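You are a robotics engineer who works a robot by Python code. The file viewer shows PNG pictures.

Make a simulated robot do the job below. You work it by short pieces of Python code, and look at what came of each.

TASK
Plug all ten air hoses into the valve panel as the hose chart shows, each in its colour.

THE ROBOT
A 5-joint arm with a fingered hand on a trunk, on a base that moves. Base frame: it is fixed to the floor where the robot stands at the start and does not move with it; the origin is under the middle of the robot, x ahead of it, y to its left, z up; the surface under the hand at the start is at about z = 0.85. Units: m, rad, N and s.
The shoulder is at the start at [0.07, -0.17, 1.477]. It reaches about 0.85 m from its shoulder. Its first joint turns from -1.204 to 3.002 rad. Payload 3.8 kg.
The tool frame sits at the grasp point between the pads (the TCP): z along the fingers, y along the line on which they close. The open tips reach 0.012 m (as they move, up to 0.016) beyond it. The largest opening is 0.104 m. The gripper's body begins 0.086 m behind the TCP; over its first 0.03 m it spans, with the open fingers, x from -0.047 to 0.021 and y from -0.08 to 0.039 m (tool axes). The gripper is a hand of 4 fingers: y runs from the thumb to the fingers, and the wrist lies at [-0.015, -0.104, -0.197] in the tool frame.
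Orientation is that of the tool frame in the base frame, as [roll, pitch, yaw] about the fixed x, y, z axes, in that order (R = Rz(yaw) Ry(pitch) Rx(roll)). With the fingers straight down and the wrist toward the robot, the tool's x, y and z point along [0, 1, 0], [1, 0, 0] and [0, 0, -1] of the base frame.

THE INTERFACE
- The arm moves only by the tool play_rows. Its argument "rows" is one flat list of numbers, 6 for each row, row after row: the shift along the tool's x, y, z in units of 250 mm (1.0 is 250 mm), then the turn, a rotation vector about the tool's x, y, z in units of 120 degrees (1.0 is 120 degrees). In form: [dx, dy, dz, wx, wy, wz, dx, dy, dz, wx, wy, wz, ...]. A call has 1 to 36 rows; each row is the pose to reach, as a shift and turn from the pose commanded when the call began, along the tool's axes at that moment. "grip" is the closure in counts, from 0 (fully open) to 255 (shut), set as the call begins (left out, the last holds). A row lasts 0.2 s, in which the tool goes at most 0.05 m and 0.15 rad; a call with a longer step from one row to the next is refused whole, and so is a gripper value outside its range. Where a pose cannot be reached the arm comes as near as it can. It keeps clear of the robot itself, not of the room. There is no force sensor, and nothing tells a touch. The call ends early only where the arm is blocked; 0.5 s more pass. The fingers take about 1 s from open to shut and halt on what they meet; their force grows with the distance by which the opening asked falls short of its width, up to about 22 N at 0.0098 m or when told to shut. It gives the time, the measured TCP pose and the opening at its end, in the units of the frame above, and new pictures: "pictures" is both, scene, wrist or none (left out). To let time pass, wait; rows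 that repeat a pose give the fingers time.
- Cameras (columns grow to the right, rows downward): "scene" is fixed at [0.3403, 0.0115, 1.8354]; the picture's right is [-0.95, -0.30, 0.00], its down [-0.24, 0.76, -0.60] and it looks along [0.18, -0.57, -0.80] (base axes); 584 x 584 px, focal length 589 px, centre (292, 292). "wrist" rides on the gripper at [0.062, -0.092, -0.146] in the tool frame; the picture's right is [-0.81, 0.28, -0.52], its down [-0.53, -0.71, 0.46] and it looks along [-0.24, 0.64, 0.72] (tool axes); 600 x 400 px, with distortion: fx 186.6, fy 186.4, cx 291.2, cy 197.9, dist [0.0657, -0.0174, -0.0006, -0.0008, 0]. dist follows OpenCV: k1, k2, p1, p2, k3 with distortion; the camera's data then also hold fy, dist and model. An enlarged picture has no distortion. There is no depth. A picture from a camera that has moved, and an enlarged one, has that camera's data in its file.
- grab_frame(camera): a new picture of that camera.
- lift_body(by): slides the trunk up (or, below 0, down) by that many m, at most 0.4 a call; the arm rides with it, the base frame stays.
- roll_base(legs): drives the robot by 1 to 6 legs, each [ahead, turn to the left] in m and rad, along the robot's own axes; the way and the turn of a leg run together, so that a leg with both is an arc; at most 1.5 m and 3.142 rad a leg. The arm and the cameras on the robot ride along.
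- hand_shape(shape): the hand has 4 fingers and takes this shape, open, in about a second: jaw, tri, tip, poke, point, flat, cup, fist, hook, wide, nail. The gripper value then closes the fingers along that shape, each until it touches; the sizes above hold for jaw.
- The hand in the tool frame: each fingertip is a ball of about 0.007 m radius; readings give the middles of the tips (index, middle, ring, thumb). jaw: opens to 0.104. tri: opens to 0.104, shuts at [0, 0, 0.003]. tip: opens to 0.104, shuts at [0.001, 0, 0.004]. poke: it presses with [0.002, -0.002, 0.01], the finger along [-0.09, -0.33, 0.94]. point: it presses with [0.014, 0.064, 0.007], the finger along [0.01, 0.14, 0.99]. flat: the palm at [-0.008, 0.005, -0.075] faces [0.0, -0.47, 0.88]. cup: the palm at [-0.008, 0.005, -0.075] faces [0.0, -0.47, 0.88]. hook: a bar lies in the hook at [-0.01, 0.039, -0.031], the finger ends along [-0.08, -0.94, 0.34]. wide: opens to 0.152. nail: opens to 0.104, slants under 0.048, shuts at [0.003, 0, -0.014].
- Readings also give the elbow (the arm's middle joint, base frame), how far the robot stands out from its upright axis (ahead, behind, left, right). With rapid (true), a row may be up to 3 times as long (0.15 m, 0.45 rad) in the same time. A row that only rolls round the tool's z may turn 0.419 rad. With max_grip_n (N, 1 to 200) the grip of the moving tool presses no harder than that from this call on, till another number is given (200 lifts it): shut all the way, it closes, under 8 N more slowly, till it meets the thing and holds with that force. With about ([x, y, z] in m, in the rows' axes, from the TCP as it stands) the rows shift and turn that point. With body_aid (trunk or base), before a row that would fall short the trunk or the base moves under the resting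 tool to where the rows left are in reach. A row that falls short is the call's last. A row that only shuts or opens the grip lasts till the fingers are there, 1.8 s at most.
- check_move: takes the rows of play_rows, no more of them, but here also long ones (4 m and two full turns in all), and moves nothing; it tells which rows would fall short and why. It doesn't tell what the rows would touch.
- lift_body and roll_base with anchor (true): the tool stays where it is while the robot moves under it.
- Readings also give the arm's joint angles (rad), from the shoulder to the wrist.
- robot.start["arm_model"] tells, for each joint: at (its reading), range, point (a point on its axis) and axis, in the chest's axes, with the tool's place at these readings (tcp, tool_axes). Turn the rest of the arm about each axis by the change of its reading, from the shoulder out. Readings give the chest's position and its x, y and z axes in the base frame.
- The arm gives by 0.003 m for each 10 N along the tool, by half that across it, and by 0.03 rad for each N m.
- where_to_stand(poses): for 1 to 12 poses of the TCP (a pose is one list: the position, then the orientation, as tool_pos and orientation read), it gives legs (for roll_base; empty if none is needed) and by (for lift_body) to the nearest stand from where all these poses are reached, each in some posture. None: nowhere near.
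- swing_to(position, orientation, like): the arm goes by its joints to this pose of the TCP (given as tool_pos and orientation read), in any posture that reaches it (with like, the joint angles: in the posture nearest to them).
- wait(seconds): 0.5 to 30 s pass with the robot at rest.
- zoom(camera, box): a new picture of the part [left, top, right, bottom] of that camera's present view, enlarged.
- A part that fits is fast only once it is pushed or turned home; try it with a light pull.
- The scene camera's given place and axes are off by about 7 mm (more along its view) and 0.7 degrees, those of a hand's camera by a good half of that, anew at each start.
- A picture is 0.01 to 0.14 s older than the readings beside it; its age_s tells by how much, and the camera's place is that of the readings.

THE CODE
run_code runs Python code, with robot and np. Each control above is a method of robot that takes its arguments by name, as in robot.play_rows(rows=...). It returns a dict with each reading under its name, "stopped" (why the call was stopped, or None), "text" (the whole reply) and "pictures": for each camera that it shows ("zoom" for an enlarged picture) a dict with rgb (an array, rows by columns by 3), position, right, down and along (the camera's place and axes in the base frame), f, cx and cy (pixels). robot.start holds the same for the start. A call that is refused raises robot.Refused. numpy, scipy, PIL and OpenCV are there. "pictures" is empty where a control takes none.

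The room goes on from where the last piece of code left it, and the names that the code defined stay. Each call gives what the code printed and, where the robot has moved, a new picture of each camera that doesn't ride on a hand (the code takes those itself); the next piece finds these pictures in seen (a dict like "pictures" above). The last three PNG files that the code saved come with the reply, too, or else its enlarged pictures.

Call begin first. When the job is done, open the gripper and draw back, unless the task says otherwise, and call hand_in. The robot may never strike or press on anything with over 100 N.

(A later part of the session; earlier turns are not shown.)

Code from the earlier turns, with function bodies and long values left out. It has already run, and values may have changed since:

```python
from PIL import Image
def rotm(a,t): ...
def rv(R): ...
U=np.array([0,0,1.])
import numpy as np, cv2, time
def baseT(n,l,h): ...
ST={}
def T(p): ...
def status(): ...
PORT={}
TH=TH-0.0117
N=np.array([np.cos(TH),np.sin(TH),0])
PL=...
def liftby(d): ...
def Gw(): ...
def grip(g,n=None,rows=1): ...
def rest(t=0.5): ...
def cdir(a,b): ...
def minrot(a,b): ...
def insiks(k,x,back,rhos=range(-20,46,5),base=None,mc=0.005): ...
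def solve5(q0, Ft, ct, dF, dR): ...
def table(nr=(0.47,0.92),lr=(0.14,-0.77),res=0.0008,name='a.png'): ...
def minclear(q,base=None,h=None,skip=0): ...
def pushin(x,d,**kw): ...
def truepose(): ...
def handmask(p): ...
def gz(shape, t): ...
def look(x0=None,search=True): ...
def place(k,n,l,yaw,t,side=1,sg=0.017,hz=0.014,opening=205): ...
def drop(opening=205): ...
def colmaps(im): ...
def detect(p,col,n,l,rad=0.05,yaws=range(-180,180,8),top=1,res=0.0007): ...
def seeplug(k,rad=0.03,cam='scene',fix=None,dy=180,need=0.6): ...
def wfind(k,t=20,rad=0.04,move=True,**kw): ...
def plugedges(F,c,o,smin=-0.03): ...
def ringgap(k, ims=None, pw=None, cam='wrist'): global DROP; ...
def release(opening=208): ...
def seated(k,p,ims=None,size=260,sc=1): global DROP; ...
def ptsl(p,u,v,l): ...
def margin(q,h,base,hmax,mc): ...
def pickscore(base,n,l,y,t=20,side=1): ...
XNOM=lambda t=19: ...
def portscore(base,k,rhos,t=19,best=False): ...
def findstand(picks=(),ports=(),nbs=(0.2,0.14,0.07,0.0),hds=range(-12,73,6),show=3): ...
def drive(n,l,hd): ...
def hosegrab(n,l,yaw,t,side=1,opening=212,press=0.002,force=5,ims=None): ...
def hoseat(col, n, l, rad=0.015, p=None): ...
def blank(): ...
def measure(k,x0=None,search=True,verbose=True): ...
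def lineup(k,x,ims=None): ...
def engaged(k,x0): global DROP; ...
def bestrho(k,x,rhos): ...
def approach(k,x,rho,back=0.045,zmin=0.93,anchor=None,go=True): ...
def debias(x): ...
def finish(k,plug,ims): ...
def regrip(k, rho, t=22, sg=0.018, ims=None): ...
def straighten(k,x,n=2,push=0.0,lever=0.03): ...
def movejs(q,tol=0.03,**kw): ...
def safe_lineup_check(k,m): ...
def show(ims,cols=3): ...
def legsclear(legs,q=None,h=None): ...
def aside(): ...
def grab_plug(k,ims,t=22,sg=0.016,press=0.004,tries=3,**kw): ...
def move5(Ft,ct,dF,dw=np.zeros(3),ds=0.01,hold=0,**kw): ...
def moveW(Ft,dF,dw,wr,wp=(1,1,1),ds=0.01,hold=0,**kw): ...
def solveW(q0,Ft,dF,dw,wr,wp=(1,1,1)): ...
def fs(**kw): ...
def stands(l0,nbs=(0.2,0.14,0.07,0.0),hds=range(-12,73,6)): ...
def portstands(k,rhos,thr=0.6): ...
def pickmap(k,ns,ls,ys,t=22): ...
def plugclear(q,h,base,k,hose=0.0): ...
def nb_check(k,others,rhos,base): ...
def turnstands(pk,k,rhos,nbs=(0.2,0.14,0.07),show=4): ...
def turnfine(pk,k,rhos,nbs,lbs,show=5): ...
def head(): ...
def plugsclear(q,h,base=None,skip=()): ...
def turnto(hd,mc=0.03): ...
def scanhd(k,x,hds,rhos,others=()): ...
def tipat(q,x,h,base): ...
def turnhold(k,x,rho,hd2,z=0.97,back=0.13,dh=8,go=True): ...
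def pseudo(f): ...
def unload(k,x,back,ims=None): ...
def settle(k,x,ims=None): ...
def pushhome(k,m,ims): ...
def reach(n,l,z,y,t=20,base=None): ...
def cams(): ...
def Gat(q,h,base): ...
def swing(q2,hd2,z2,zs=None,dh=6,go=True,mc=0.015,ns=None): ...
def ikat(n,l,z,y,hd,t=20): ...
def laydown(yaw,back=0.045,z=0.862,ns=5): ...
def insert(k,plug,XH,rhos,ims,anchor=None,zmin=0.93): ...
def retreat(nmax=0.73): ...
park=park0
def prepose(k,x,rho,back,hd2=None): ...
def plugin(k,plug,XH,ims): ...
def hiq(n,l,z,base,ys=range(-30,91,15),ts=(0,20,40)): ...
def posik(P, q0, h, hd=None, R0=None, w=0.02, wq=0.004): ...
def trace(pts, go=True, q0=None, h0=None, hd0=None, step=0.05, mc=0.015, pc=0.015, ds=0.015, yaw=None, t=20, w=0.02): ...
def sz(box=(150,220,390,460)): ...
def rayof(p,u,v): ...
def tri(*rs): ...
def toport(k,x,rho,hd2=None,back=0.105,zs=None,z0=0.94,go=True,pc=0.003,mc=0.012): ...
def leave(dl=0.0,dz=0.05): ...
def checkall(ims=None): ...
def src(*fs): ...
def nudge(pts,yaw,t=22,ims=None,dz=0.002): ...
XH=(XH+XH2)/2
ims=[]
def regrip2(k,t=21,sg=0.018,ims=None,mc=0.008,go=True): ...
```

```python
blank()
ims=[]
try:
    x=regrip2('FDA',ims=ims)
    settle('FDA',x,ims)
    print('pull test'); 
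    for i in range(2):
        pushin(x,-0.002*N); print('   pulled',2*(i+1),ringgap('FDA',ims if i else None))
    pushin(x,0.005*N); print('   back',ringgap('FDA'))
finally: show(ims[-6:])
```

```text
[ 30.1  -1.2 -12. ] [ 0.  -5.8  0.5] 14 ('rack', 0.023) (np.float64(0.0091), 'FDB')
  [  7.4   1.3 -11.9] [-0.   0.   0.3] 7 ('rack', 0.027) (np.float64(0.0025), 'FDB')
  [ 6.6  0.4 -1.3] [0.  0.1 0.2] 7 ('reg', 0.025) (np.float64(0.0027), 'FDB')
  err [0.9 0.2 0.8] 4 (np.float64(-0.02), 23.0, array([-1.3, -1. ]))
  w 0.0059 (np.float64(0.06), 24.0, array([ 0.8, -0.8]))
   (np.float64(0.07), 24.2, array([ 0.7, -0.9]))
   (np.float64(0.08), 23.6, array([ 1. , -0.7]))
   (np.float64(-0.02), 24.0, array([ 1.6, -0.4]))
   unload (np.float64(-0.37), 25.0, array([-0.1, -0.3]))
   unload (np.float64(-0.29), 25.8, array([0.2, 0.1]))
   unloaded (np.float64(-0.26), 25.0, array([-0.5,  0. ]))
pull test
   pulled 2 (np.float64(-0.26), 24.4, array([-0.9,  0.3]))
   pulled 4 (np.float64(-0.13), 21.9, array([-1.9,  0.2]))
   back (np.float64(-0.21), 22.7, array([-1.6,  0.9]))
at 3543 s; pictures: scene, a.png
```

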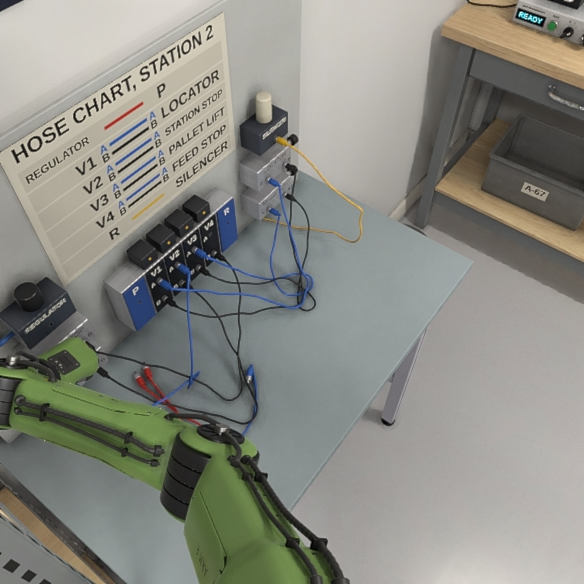

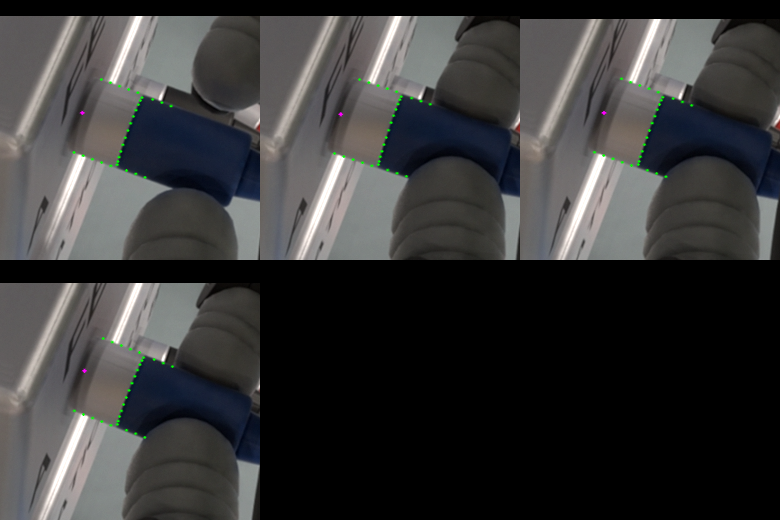

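```python
blank()
ims=[]
straighten('FDA',x,2); pushin(x,0.003*N); unload('FDA',x,0.004)
finish('FDA','B2b',ims); print(minclear(ST['q'],None,None,9))
g=T(Gw()); print(g)
trace([(0.78,-0.06,1.08,1.48,None),(0.70,-0.14,1.10,1.48,28)],mc=0.006,pc=-0.005,ds=0.02,w=0.01,step=0.02)
park(); turnto(5)
show(ims)
im=table((0.47,0.90),(0.10,-0.45),0.0005,'b.png')
```

```text
(np.float64(-0.21), 22.8, array([-1.6,  0.9]))
   (np.float64(-0.23), 25.1, array([-1.1,  0.6]))
   unload (np.float64(-0.26), 24.8, array([0.7, 0. ]))
   unload (np.float64(-0.26), 25.3, array([ 0.7, -0.1]))
   unloaded (np.float64(-0.23), 25.3, array([-0.3, -0.2]))
FDA seated: gap -0.08 off [0.1 0.1] ang [-0.7 -1. ] rms 0.09 used 0.94 loc 14
('rack', 0.018)
[ 0.8251 -0.0194  1.029 ]
  to [ 0.78 -0.06  1.08  1.48 34.06] q [-0.02  0.84  1.59 -1.78  2.23] err 0.000 clear 0.018 rack plugs 0.018 FDA yaw 1 tilt 22
  to [ 0.7  -0.14  1.1   1.48 28.  ] q [-0.21  0.93  1.79 -1.89  2.35] err 0.000 clear 0.032 rack plugs 0.075 FDA yaw -3 tilt 26
tcp(T) [ 0.4036 -0.3358  1.014 ] q [-1.005  1.304  1.901 -1.246  2.211] h 1.479 base(T) [0.1438 0.2235] hd 5.2 w 0.0193
at 3573 s; pictures: scene, a.png, b.png
```

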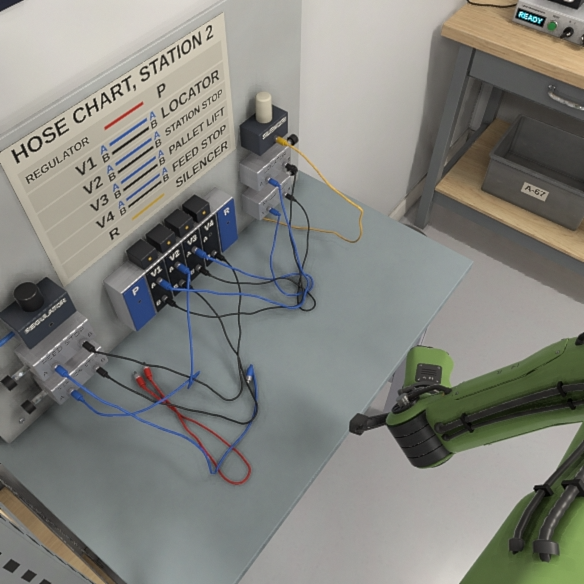

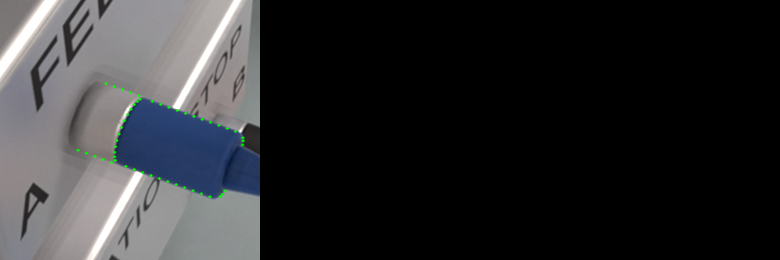

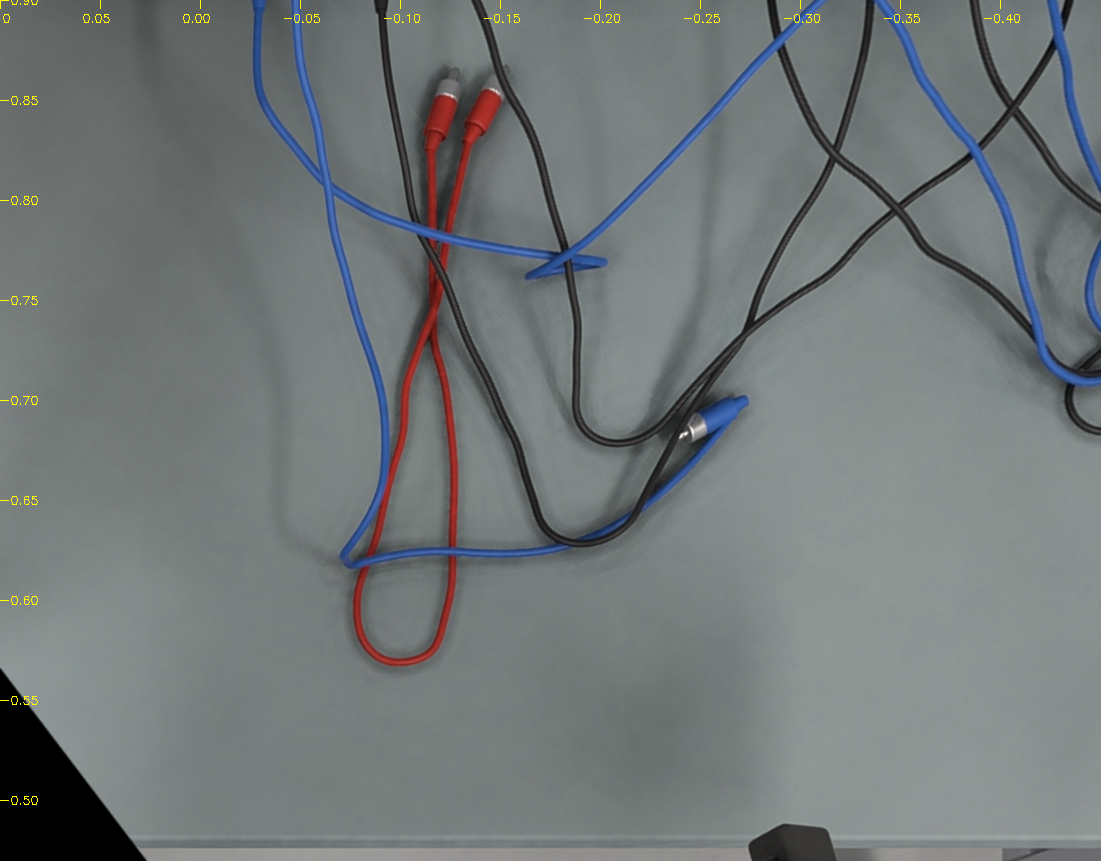

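```python
blank()
Image.fromarray(sz([195,355,295,485][:2]+[315,475])).save('b.png')
for pk in ((0.63,-0.30,-50,22),(0.63,-0.31,-30,22),(0.63,-0.32,0,22),(0.66,0.0,45,22)):
    o=turnfine(pk,'V4A',[10,13,16],(0.0,0.07,0.14,0.2),np.arange(-0.2,0.31,0.05),show=5)
b=ST['base']
print([(hd,round(float(pickscore((b[0],b[1],TH+np.radians(hd)),0.625,-0.15,85,26)),2)) for hd in range(10,60,4)])
```

```text
(0.63, -0.3, -50, 22) V4A [(0.62, 0.2, 0.2, 12, 9), (0.6, 0.2, 0.15, 15, 6), (0.44, 0.14, 0.1, 21, 18), (0.37, 0.07, -0.0, 33, 33)]
(0.63, -0.31, -30, 22) V4A [(0.9, 0.2, 0.15, 15, 3), (0.88, 0.14, 0.1, 21, 15), (0.73, 0.2, 0.1, 18, 6), (0.69, 0.07, -0.0, 33, 33), (0.62, 0.2, 0.2, 9, 9)]
(0.63, -0.32, 0, 22) V4A [(0.9, 0.14, 0.05, 15, 15), (0.9, 0.2, 0.1, 6, 6), (0.9, 0.2, 0.15, 3, 3), (0.9, 0.07, -0.05, 33, 30), (0.9, 0.14, -0.0, 24, 18)]
(0.66, 0.0, 45, 22) V4A [(0.9, 0.07, -0.05, 57, 30), (0.9, 0.14, 0.05, 54, 15), (0.9, 0.14, -0.0, 60, 18), (0.9, 0.14, -0.05, 69, 21), (0.9, 0.14, -0.1, 75, 24)]
[(10, -1.0), (14, 1.0), (18, 1.0), (22, 1.0), (26, 1.0), (30, 0.82), (34, 0.43), (38, 0.1), (42, -0.15), (46, -0.25), (50, -1.0), (54, -1.0), (58, 0.06)]
at 3573 s; pictures: a.png, b.png
```

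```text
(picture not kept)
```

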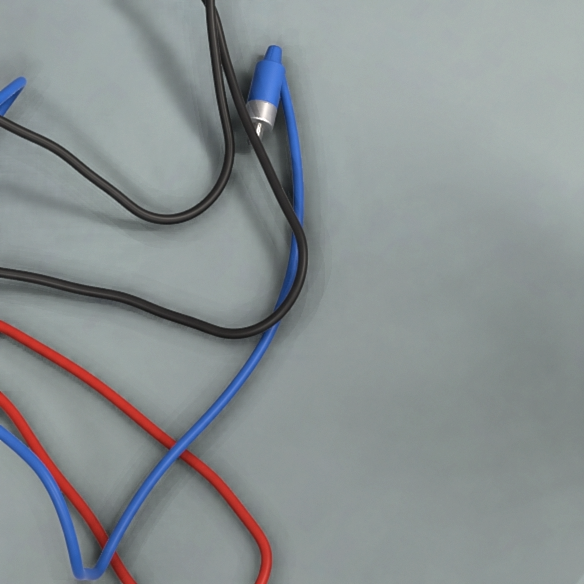

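```python
blank()
n,l,y=hoseat('B',0.624,-0.148); print(n,l,y)
turnto(22)
ims=[]
hosegrab(n-0.001,l,87,27,opening=214,ims=ims)
grip(255,12); rest()
h0=ST['cp'][2]
trace([(0.58,-0.15,0.875,h0+0.01,None),(0.55,-0.16,0.92,h0+0.05,None)],mc=0.001,w=0.01,step=0.025)
ims+=[cams()[1],sz([150,300,380,530])]
show(ims,2)
```

```text
0.6234522414002955 -0.14799519281666348 89.49717951343499
tcp(T) [ 0.5519 -0.2381  1.0148] q [-1.004  1.302  1.899 -1.244  2.21 ] h 1.479 base(T) [0.1426 0.2218] hd 21.8 w 0.0193
hose width 0.0
  to [ 0.58 -0.15  0.88  1.35 21.78] q [-0.93  1.29  1.33  0.49  1.9 ] err 0.000 clear 0.010 table plugs 0.165 V1B yaw 90 tilt 32
  to [ 0.55 -0.16  0.92  1.39 21.78] q [-0.99  1.3   1.27  0.65  1.91] err 0.000 clear 0.031 table plugs 0.195 V1B yaw 91 tilt 36
at 3598 s; pictures: scene, a.png
```

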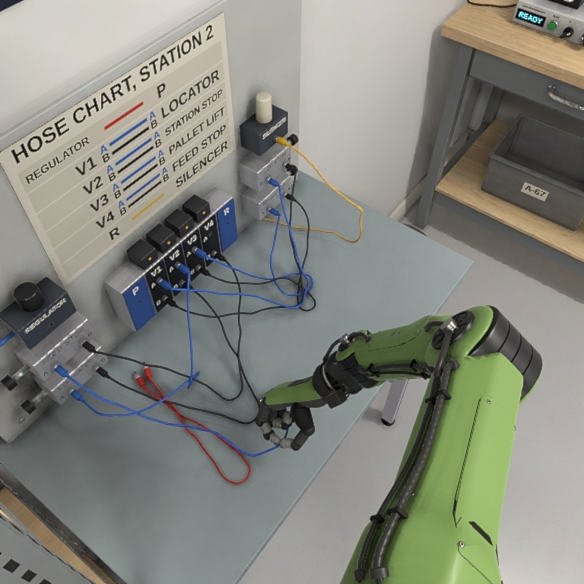

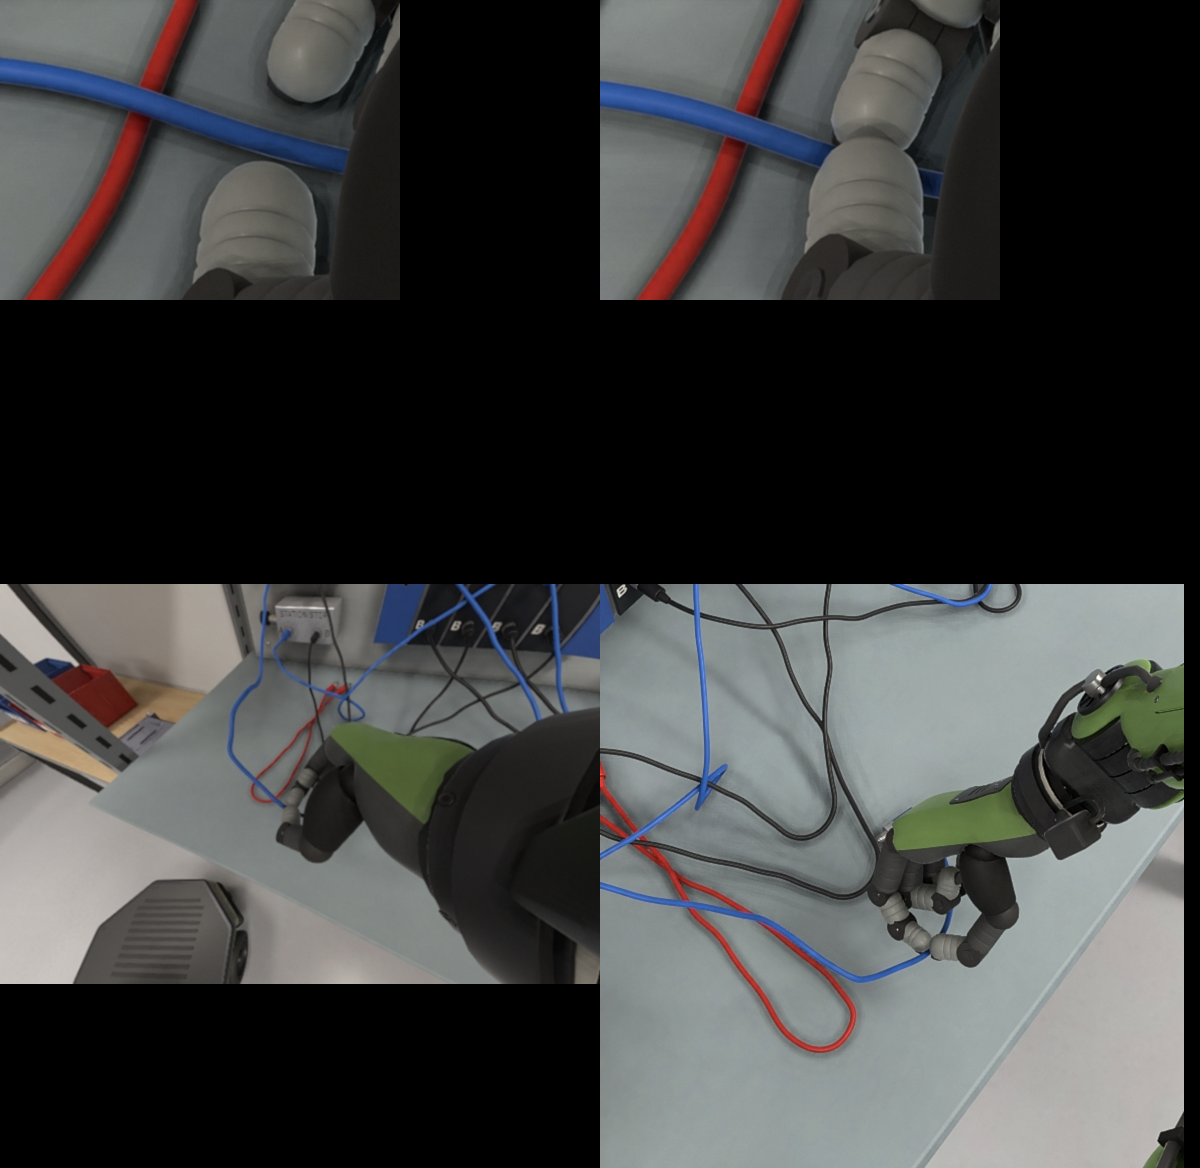

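```python
blank()
ims=[]
trace([(0.57,-0.19,1.0,1.46,None),(0.60,-0.23,1.06,1.48,None)],mc=0.001,w=0.01,step=0.03)
ims+=[sz([150,260,410,520])]
trace([(0.66,-0.275,1.06,1.48,None)],mc=0.001,w=0.01,step=0.03)
robot.wait(seconds=1.0)
ims+=[sz([150,240,410,500]),cams()[1]]
show(ims,3)
```

```text
to [ 0.57 -0.19  1.    1.46 21.78] q [-0.97  1.32  1.19  0.66  1.92] err 0.000 clear 0.084 table plugs 0.199 V1A yaw 90 tilt 33
  to [ 0.6  -0.23  1.06  1.48 21.78] q [-0.96  1.41  1.02  0.83  2.  ] err 0.000 clear 0.149 table plugs 0.180 V1A yaw 90 tilt 33
  to [ 0.66 -0.28  1.06  1.48 21.78] q [-0.85  1.39  1.    0.55  1.97] err 0.000 clear 0.172 sol plugs 0.138 V2A yaw 85 tilt 20
at 3617 s; pictures: scene, a.png
```

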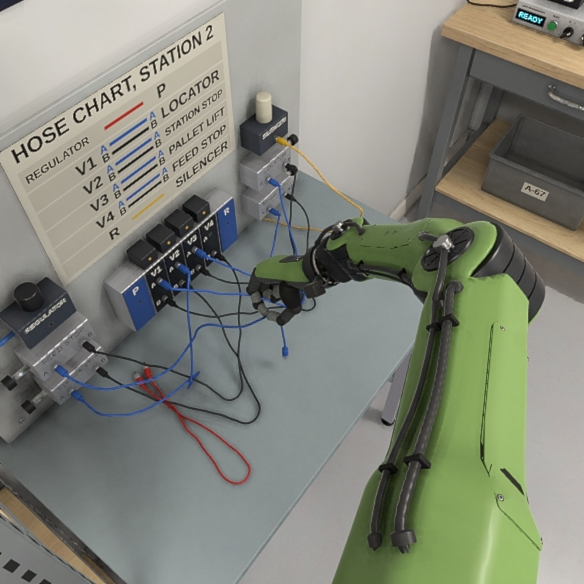

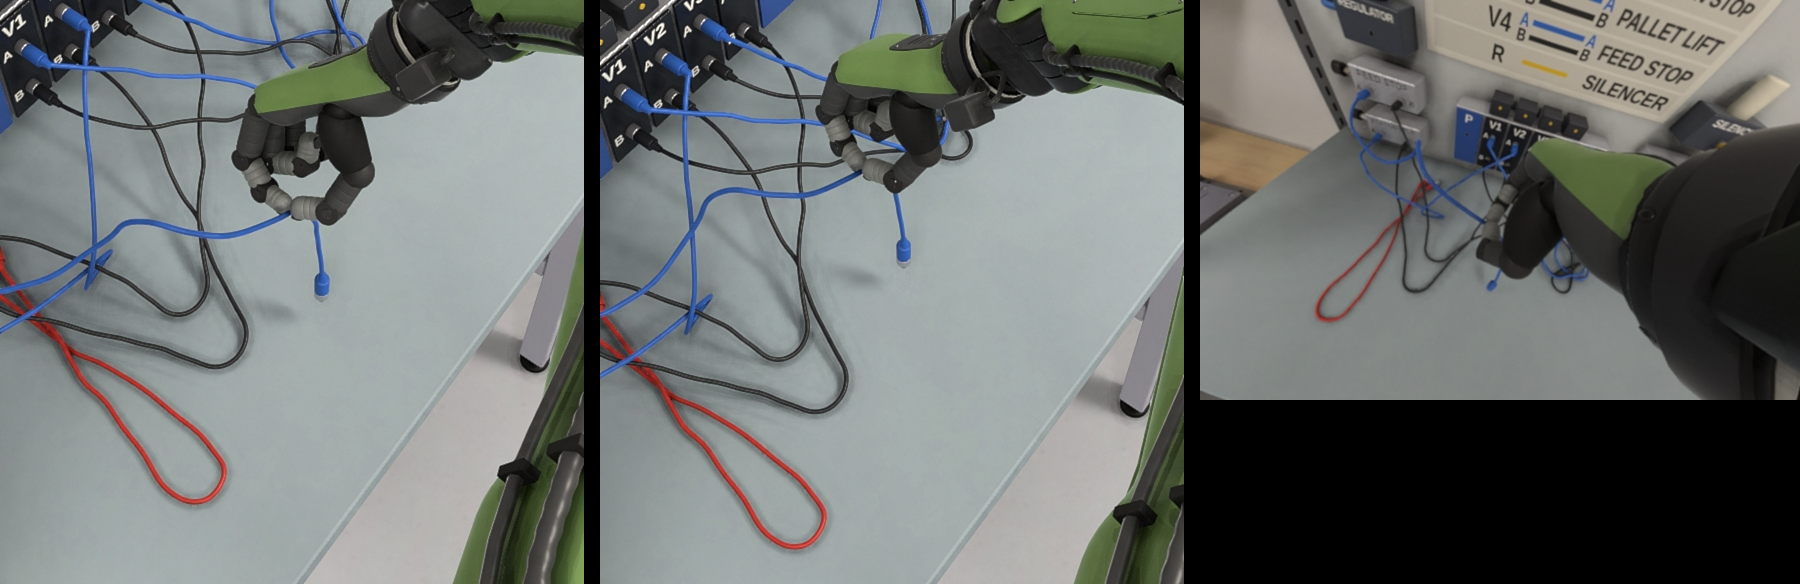

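```python
blank()
ims=[]
trace([(0.69,-0.29,1.04,1.47,None),(0.62,-0.27,0.975,1.41,None)],mc=0.001,w=0.01,step=0.02)
ims+=[sz([190,270,390,470])]
trace([(0.56,-0.215,0.869,1.32,None)],mc=0.001,w=0.01,step=0.02)
ims+=[sz([190,290,390,490])]
grip(205,200); rest(); liftby(0.07); rest()
park(); turnto(5)
show(ims,3)
im=table((0.47,0.90),(0.10,-0.45),0.0005,'b.png')
```

```text
to [ 0.69 -0.29  1.04  1.47 21.78] q [-0.72  1.31  1.03  0.32  1.87] err 0.000 clear 0.147 sol plugs 0.108 V2A yaw 80 tilt 17
  to [ 0.62 -0.27  0.98  1.41 21.78] q [-0.89  1.35  0.97  0.67  1.94] err 0.000 clear 0.119 table plugs 0.108 V2A yaw 86 tilt 24
  to [ 0.56 -0.22  0.87  1.32 21.78] q [-0.98  1.32  1.08  0.79  1.92] err 0.000 clear 0.010 table plugs 0.148 V2A yaw 90 tilt 34
tcp(T) [ 0.4039 -0.3379  1.0044] q [-0.972  1.276  1.887 -1.244  2.164] h 1.471 base(T) [0.1426 0.222 ] hd 5.0 w 0.0206
at 3656 s; pictures: scene, a.png, b.png
```

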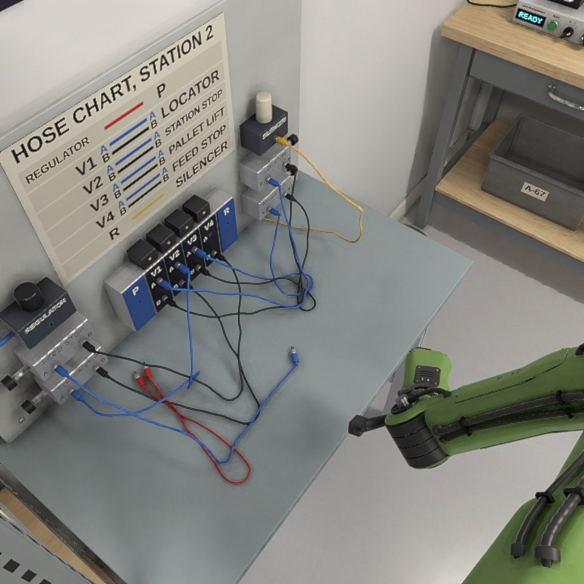

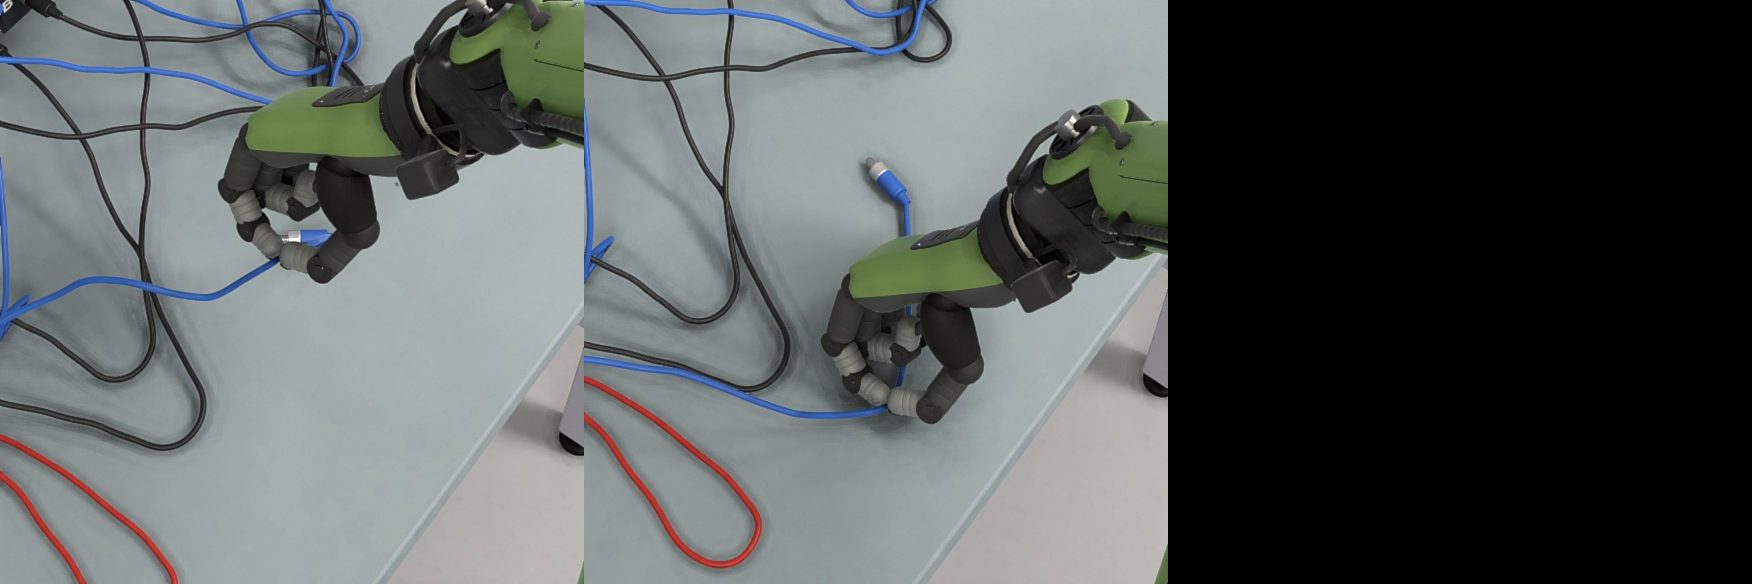

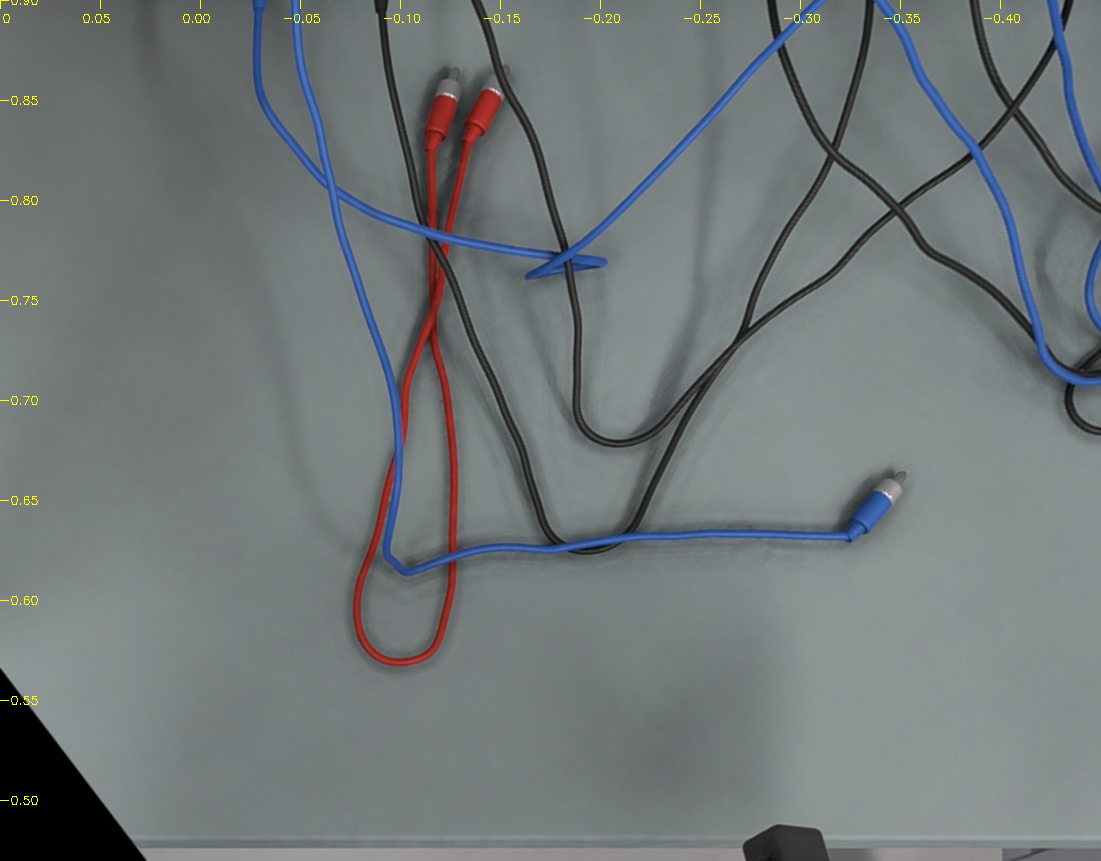

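```python
blank()
PL['B2a']=(0.641,-0.333,-40); seeplug('B2a',0.02); n,l,y=PL['B2a']
o=turnfine((n,l,y,22),'V4A',[10,13,16],(0.07,0.11,0.14,0.17,0.2),np.arange(-0.05,0.26,0.025),show=10)
```

```text
B2a scene (0.6424,-0.3330,-40.7) det 2.07 rms 0.10 used 0.92
(np.float64(0.6424021140717888), np.float64(-0.3329780374731939), np.float64(-40.74652552515047), 22) V4A [(0.9, 0.2, 0.175, 12, 6), (0.86, 0.17, 0.15, 15, 12), (0.81, 0.14, 0.1, 21, 15), (0.81, 0.2, 0.125, 15, 3), (0.77, 0.2, 0.15, 12, 3), (0.74, 0.11, 0.075, 24, 24), (0.74, 0.17, 0.075, 21, 6), (0.73, 0.17, 0.125, 18, 9), (0.71, 0.2, 0.1, 18, 6), (0.7, 0.07, -0.025, 33, 30)]
at 3656 s; pictures: a.png
```

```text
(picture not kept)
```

```python
blank()
x=XNOM(19)
for nb,lb in ((0.2,0.175),(0.17,0.15),(0.14,0.1)):
    print(nb,lb)
    for hd in range(3,25,3):
        B=baseT(nb,lb,np.radians(hd))
        for rho,q,h in insiks('V4A',x,0.0,rhos=[8,12,16,20],base=B,mc=0.001):
            m=margin(q,h,B,1.48,0.003)
            if m>0.5: print('  ',hd,rho,q.round(2),round(h,3),'m %.2f'%m,minclear(q,B,h,9),[(o,plugclear(q,h,B,o)[0].item()) for o in ('V3A','V4B')])
```

```text
0.2 0.175
   6 8 [ 1.06  0.72  0.77 -1.45  1.23] 1.204 m 1.00 ('sol', 0.024) [('V3A', 0.0007), ('V4B', 0.0412)]
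   6 12 [ 1.2   0.73  0.69 -1.51  1.18] 1.164 m 0.74 ('sol', 0.024) [('V3A', 0.0034), ('V4B', 0.0401)]
0.17 0.15
   12 8 [ 1.09  0.8   0.73 -1.46  1.26] 1.191 m 0.96 ('sol', 0.024) [('V3A', 0.0007), ('V4B', 0.0413)]
   12 12 [ 1.21  0.8   0.64 -1.49  1.21] 1.164 m 0.73 ('sol', 0.024) [('V3A', 0.0034), ('V4B', 0.0401)]
0.14 0.1
   15 12 [ 1.13  0.78  0.68 -1.49  1.32] 1.193 m 0.82 ('sol', 0.024) [('V3A', 0.0034), ('V4B', 0.0401)]
   15 16 [ 1.25  0.78  0.58 -1.51  1.27] 1.167 m 0.58 ('sol', 0.024) [('V3A', 0.0062), ('V4B', 0.0389)]
   18 8 [ 1.07  0.85  0.79 -1.55  1.32] 1.171 m 0.85 ('sol', 0.024) [('V3A', 0.0007), ('V4B', 0.0413)]
at 3656 s; pictures: a.png
```

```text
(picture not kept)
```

```python
blank()
drive(0.205,0.14,14)
b=ST['base']
for hd in range(8,20,2):
    B=(b[0],b[1],TH+np.radians(hd)); print(hd,round(pickscore(B,n,l,y,22),2))
scanhd('V4A',x,range(0,12,2),[10,12,15],others=['V3A'])
```

```text
legs [[0.0, -0.087], [-0.163, 0.0], [0.0, -0.349], [0.24, 0.0], [0.0, 0.593]] 0.15376285957671076
tcp(T) [ 0.5564 -0.3758  1.0032] q [-0.969  1.272  1.885 -1.244  2.159] h 1.471 base(T) [0.2113 0.1387] hd 13.9 w 0.0206
8 0.01
10 0.35
12 0.66
14 0.89
16 0.47
18 0.09
0 12 [ 0.98  0.56  0.85 -1.46  1.3 ] 1.259 m 1.00 ('sol', 0.024) [('V3A', 0.0034)]
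0 12 [ 0.94  0.54  0.78 -1.35  1.33] 1.301 m 1.00 ('sol', 0.024) [('V3A', 0.0034)]
0 15 [ 1.16  0.58  0.84 -1.62  1.23] 1.172 m 0.86 ('sol', 0.024) [('V3A', 0.0054)]
2 10 [ 0.98  0.61  0.94 -1.55  1.29] 1.223 m 1.00 ('sol', 0.024) [('V3A', 0.0021)]
2 10 [ 0.87  0.57  0.78 -1.3   1.37] 1.328 m 1.00 ('sol', 0.024) [('V3A', 0.0021)]
2 12 [ 1.09  0.62  0.93 -1.64  1.25] 1.175 m 0.88 ('sol', 0.024) [('V3A', 0.0034)]
2 12 [ 0.91  0.55  0.55 -1.11  1.37] 1.38 m 0.50 ('sol', 0.024) [('V3A', 0.0034)]
2 15 [ 1.2   0.62  0.86 -1.69  1.21] 1.138 m 0.29 ('sol', 0.024) [('V3A', 0.0054)]
4 10 [ 1.07  0.67  0.98 -1.67  1.25] 1.161 m 0.69 ('sol', 0.024) [('V3A', 0.0021)]
4 10 [ 0.84  0.58  0.6  -1.1   1.41] 1.389 m 0.62 ('sol', 0.024) [('V3A', 0.0021)]
4 12 [ 1.14  0.67  0.94 -1.7   1.22] 1.138 m 0.29 ('sol', 0.024) [('V3A', 0.0034)]
6 10 [ 0.85  0.6   0.45 -0.97  1.42] 1.419 m 0.24 ('sol', 0.024) [('V3A', 0.0021)]
at 3662 s; pictures: scene, a.png
```

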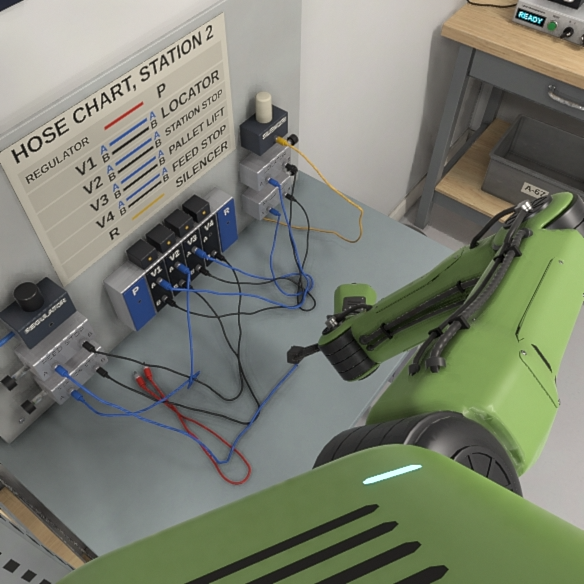

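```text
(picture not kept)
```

```python
blank()
ims=[]
try:
    XH=grab_plug('B2a',ims,opening=204)
    print(XH); status()
    xm=(XH+XNOM(19))/2
    scanhd('V4A',xm,range(-2,7,1),[12,14,16],others=['V3A'])
finally: show(ims[-6:])
```

```text
pick B2a [-0.09  0.66  1.36 -1.62  2.6 ] 1.384 ('table', 0.007) ('table', 0.052)
  refit [0.5 0.7] 0.4 rms 0.08 used 0.84
  err [  0.7   1.  -20.4] [ 0.  -0.   0.4] loc 0
  err [ -1.1   0.7 -19.6] [-0.2  0.  -0.1] loc 0
  err [  1.    0.  -19.4] [-0.2 -0.4 -0. ] loc 0
  down [ 0.8 -1.8 -2.1] [[0.0029, 0.0184, -0.0138], [0.0041, -0.0175, -0.0143]]
  width 0.0089 0.0074
  F [19.8 -1.8 -4.5] pitch 22.6 side -2.0 grip at -18.0 off y 0.8 out -0.5 rms 0.10 used 0.74 sd [0.2 0.5 0.7 0.8 0.6]
  F [19.8 -2.2 -4.6] pitch 21.8 side -1.5 grip at -18.0 off y 0.3 out -0.3 rms 0.11 used 0.73 sd [0.2 0.4 0.7 0.8 0.5]
[ 0.0198 -0.0022 -0.0046  0.3799 -0.0265]
tcp(T) [ 0.6426 -0.3351  0.8536] q [-0.093  0.661  1.374 -1.625  2.588] h 1.391 base(T) [0.2116 0.1387] hd 13.8 w 0.0056
-2 14 [ 1.04  0.52  0.85 -1.5   1.3 ] 1.235 m 1.00 ('sol', 0.028) [('V3A', 0.0046)]
-2 14 [ 0.96  0.5   0.69 -1.27  1.35] 1.325 m 0.84 ('sol', 0.028) [('V3A', 0.0046)]
-2 16 [ 1.15  0.53  0.84 -1.6   1.26] 1.179 m 0.98 ('sol', 0.028) [('V3A', 0.0059)]
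-1 14 [ 1.09  0.55  0.89 -1.59  1.28] 1.194 m 1.00 ('sol', 0.028) [('V3A', 0.0046)]
-1 14 [ 0.95  0.5   0.57 -1.15  1.37] 1.363 m 0.55 ('sol', 0.028) [('V3A', 0.0046)]
-1 16 [ 1.18  0.56  0.85 -1.65  1.25] 1.158 m 0.64 ('sol', 0.028) [('V3A', 0.0059)]
0 12 [ 1.02  0.57  0.93 -1.56  1.3 ] 1.214 m 1.00 ('sol', 0.028) [('V3A', 0.0032)]
0 12 [ 0.89  0.53  0.72 -1.25  1.38] 1.34 m 0.93 ('sol', 0.028) [('V3A', 0.0032)]
0 14 [ 1.12  0.58  0.9  -1.64  1.26] 1.169 m 0.81 ('sol', 0.028) [('V3A', 0.0046)]
0 14 [ 0.95  0.51  0.48 -1.06  1.38] 1.385 m 0.32 ('sol', 0.028) [('V3A', 0.0046)]
0 16 [ 1.2   0.58  0.86 -1.68  1.24] 1.141 m 0.36 ('sol', 0.028) [('V3A', 0.0059)]
1 12 [ 1.07  0.6   0.95 -1.63  1.28] 1.181 m 0.91 ('sol', 0.028) [('V3A', 0.0032)]
1 12 [ 0.88  0.53  0.62 -1.14  1.4 ] 1.373 m 0.68 ('sol', 0.028) [('V3A', 0.0032)]
1 14 [ 1.15  0.6   0.91 -1.68  1.25] 1.149 m 0.48 ('sol', 0.028) [('V3A', 0.0046)]
2 12 [ 1.1   0.63  0.96 -1.67  1.26] 1.157 m 0.62 ('sol', 0.028) [('V3A', 0.0032)]
2 12 [ 0.88  0.54  0.54 -1.06  1.41] 1.394 m 0.47 ('sol', 0.028) [('V3A', 0.0032)]
2 14 [ 1.18  0.63  0.92 -1.71  1.24] 1.133 m 0.21 ('sol', 0.028) [('V3A', 0.0046)]
3 12 [ 1.13  0.65  0.97 -1.7   1.25] 1.139 m 0.31 ('sol', 0.028) [('V3A', 0.0032)]
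3 12 [ 0.89  0.55  0.46 -0.99  1.42] 1.41 m 0.27 ('sol', 0.028) [('V3A', 0.0032)]
at 3677 s; pictures: scene, a.png
```

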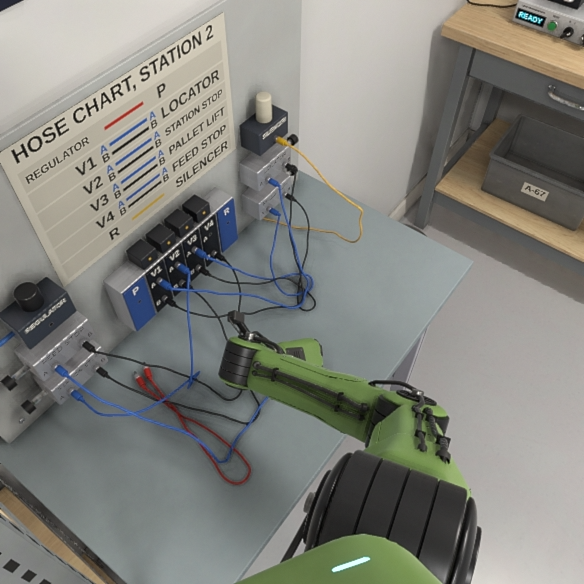

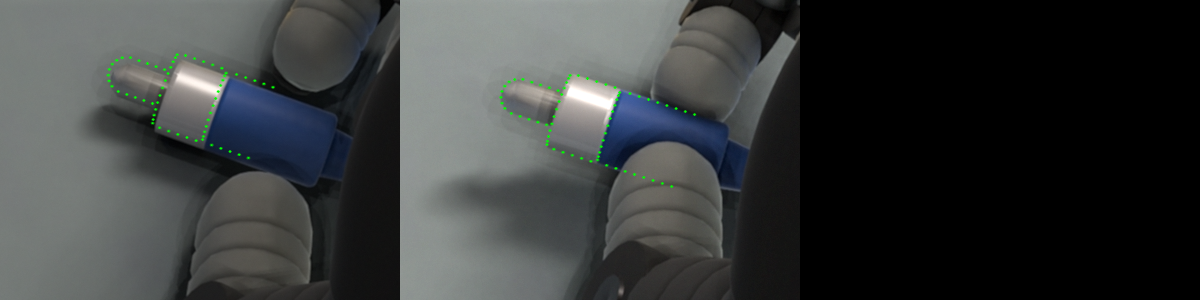

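```python
blank()
liftby(0.09)
toport('V4A',xm,14,hd2=-1,zs=1.03,pc=-0.004,go=False)
```

```text
toport V4A h 1.197 back 0.105 [ 0.86  0.61  1.27 -1.71  1.32]
  hd 11 h 1.483 clear 0.100 plugs 0.110 V2A G [ 0.62 -0.35  0.95] .. [ 0.69 -0.33  1.  ]
  hd 8 h 1.450 clear 0.133 plugs 0.086 V2A G [ 0.67 -0.35  1.  ] .. [ 0.73 -0.34  1.03]
  hd 5 h 1.382 clear 0.113 plugs 0.070 V3A G [ 0.7  -0.36  1.03] .. [ 0.75 -0.35  1.03]
  hd 2 h 1.308 clear 0.106 plugs 0.061 V3A G [ 0.73 -0.38  1.03] .. [ 0.77 -0.37  1.03]
  hd -1 h 1.197 clear 0.083 plugs 0.057 V3A G [ 0.74 -0.39  1.03] .. [ 0.76 -0.39  1.  ]
at 3679 s; pictures: scene, a.png
```

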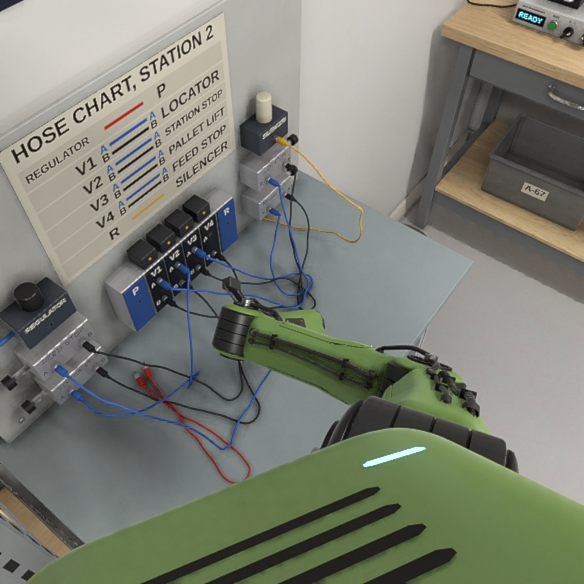

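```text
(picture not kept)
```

```python
blank()
toport('V4A',xm,14,hd2=-1,zs=1.03,pc=-0.004)
ims=cams(); XH2,im=look(XH); ims.append(im); show(ims)
```

```text
toport V4A h 1.197 back 0.105 [ 0.86  0.61  1.27 -1.71  1.32]
  hd 11 h 1.483 clear 0.100 plugs 0.110 V2A G [ 0.62 -0.35  0.95] .. [ 0.69 -0.33  1.  ]
  hd 8 h 1.450 clear 0.133 plugs 0.086 V2A G [ 0.67 -0.35  1.  ] .. [ 0.73 -0.34  1.03]
  hd 5 h 1.382 clear 0.113 plugs 0.070 V3A G [ 0.7  -0.36  1.03] .. [ 0.75 -0.35  1.03]
  hd 2 h 1.308 clear 0.106 plugs 0.061 V3A G [ 0.73 -0.38  1.03] .. [ 0.77 -0.37  1.03]
  hd -1 h 1.197 clear 0.083 plugs 0.057 V3A G [ 0.74 -0.39  1.03] .. [ 0.76 -0.39  1.  ]
tcp(T) [ 0.7659 -0.3883  0.987 ] q [ 0.609  0.714  1.62  -1.796  1.384] h 1.200 base(T) [0.2112 0.1392] hd -1.1 w 0.0052
  F [19.9 -2.2 -4.7] pitch 21.4 side -1.2 grip at -18.1 off y 0.2 out -0.3 rms 0.11 used 0.84 sd [0.2 0.4 0.6 0.7 0.5]
at 3703 s; pictures: scene, a.png
```

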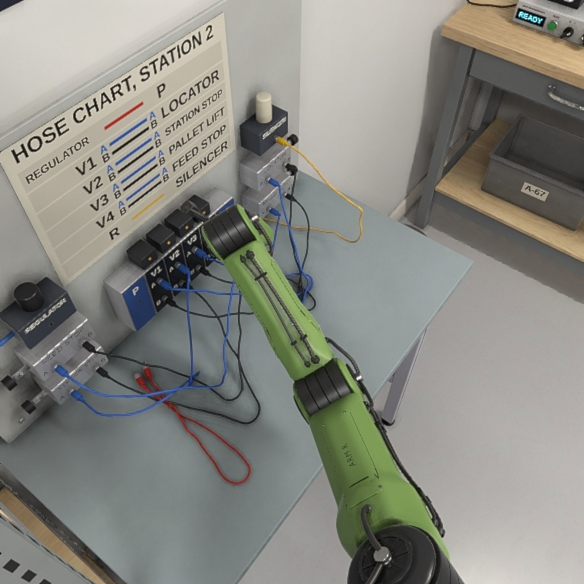

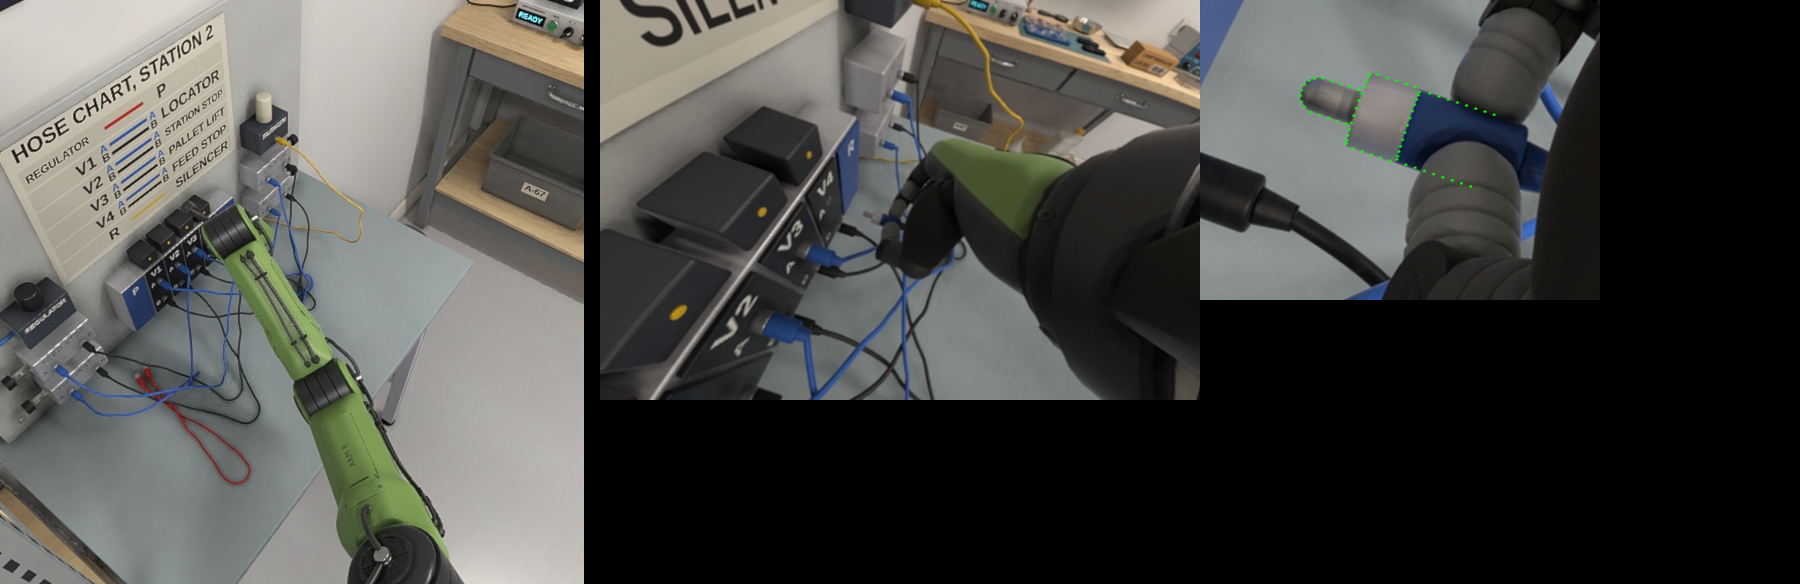

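```python
blank()
ims=[]
try:
    plugin('V4A','B2a',XH2,ims)
finally:
    show(ims[-6:])
print(minclear(ST['q'],None,None,9)); status()
```

```text
tip [-32.9  -0.7  -2.9] yaw 0.4 pit -0.8 | t 21.5 s -1.2 at -18.2 y 0.9 out 0.8 rms 0.11 u 0.84 w 5.2 | loc 13
 tip [-16.5  -0.9  -0.1] yaw 0.0 pit 0.1 | t 21.4 s -1.1 at -18.2 y 1.0 out 1.0 rms 0.10 u 0.89 w 5.2 | loc 13
 tip [-10.1  -0.6  -0.6] yaw -0.0 pit -0.6 | t 21.9 s -0.9 at -18.2 y 0.9 out 0.8 rms 0.11 u 0.90 w 5.2 | loc 12
 tip [-3.9  0.2  0.6] yaw -0.3 pit -0.0 | t 21.7 s -0.7 at -18.2 y 0.9 out 1.0 rms 0.08 u 0.89 w 5.2 | loc 13
 clearance when home ('sol', 0.027)
 F [-5.6 -0.  -0.3] yaw -1.5 pit -2.4 G [-22.5   1.1   1.4] | t 23.8 at -17.0 out 0.9 rms 0.07 u 0.83 w 5.1 | loc 8
 F [-3.9 -0.2 -0.2] yaw -0.2 pit -2.8 G [-19.9   0.6   1.7] | t 24.5 at -16.1 out 1.0 rms 0.04 u 0.78 w 5.1 | loc 7
 F [ 0.4 -0.2 -0.5] yaw -0.4 pit -0.8 G [-14.    0.4   1.1] | t 22.4 at -14.4 out 1.3 rms 0.11 u 0.74 w 5.2 | loc 4
   (np.float64(-0.37), 23.3, array([0.3, 0.5]))
 cmd 18.0 slip 1.8
   unload (np.float64(-0.37), 25.2, array([0.3, 0.4]))
   unload (np.float64(-0.39), 23.7, array([-0.4,  0.2]))
   unloaded (np.float64(-0.32), 22.4, array([-0.8,  0. ]))
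V4A seated: gap -0.14 off [0.  0.1] ang [-1.4 -0.3] rms 0.08 used 0.91 loc 12
('sol', 0.078)
tcp(T) [ 0.8249 -0.389   1.0068] q [ 0.888  0.623  1.283 -1.733  1.312] h 1.196 base(T) [0.2113 0.1386] hd -1.1 w 0.0195
at 3719 s; pictures: scene, a.png
```

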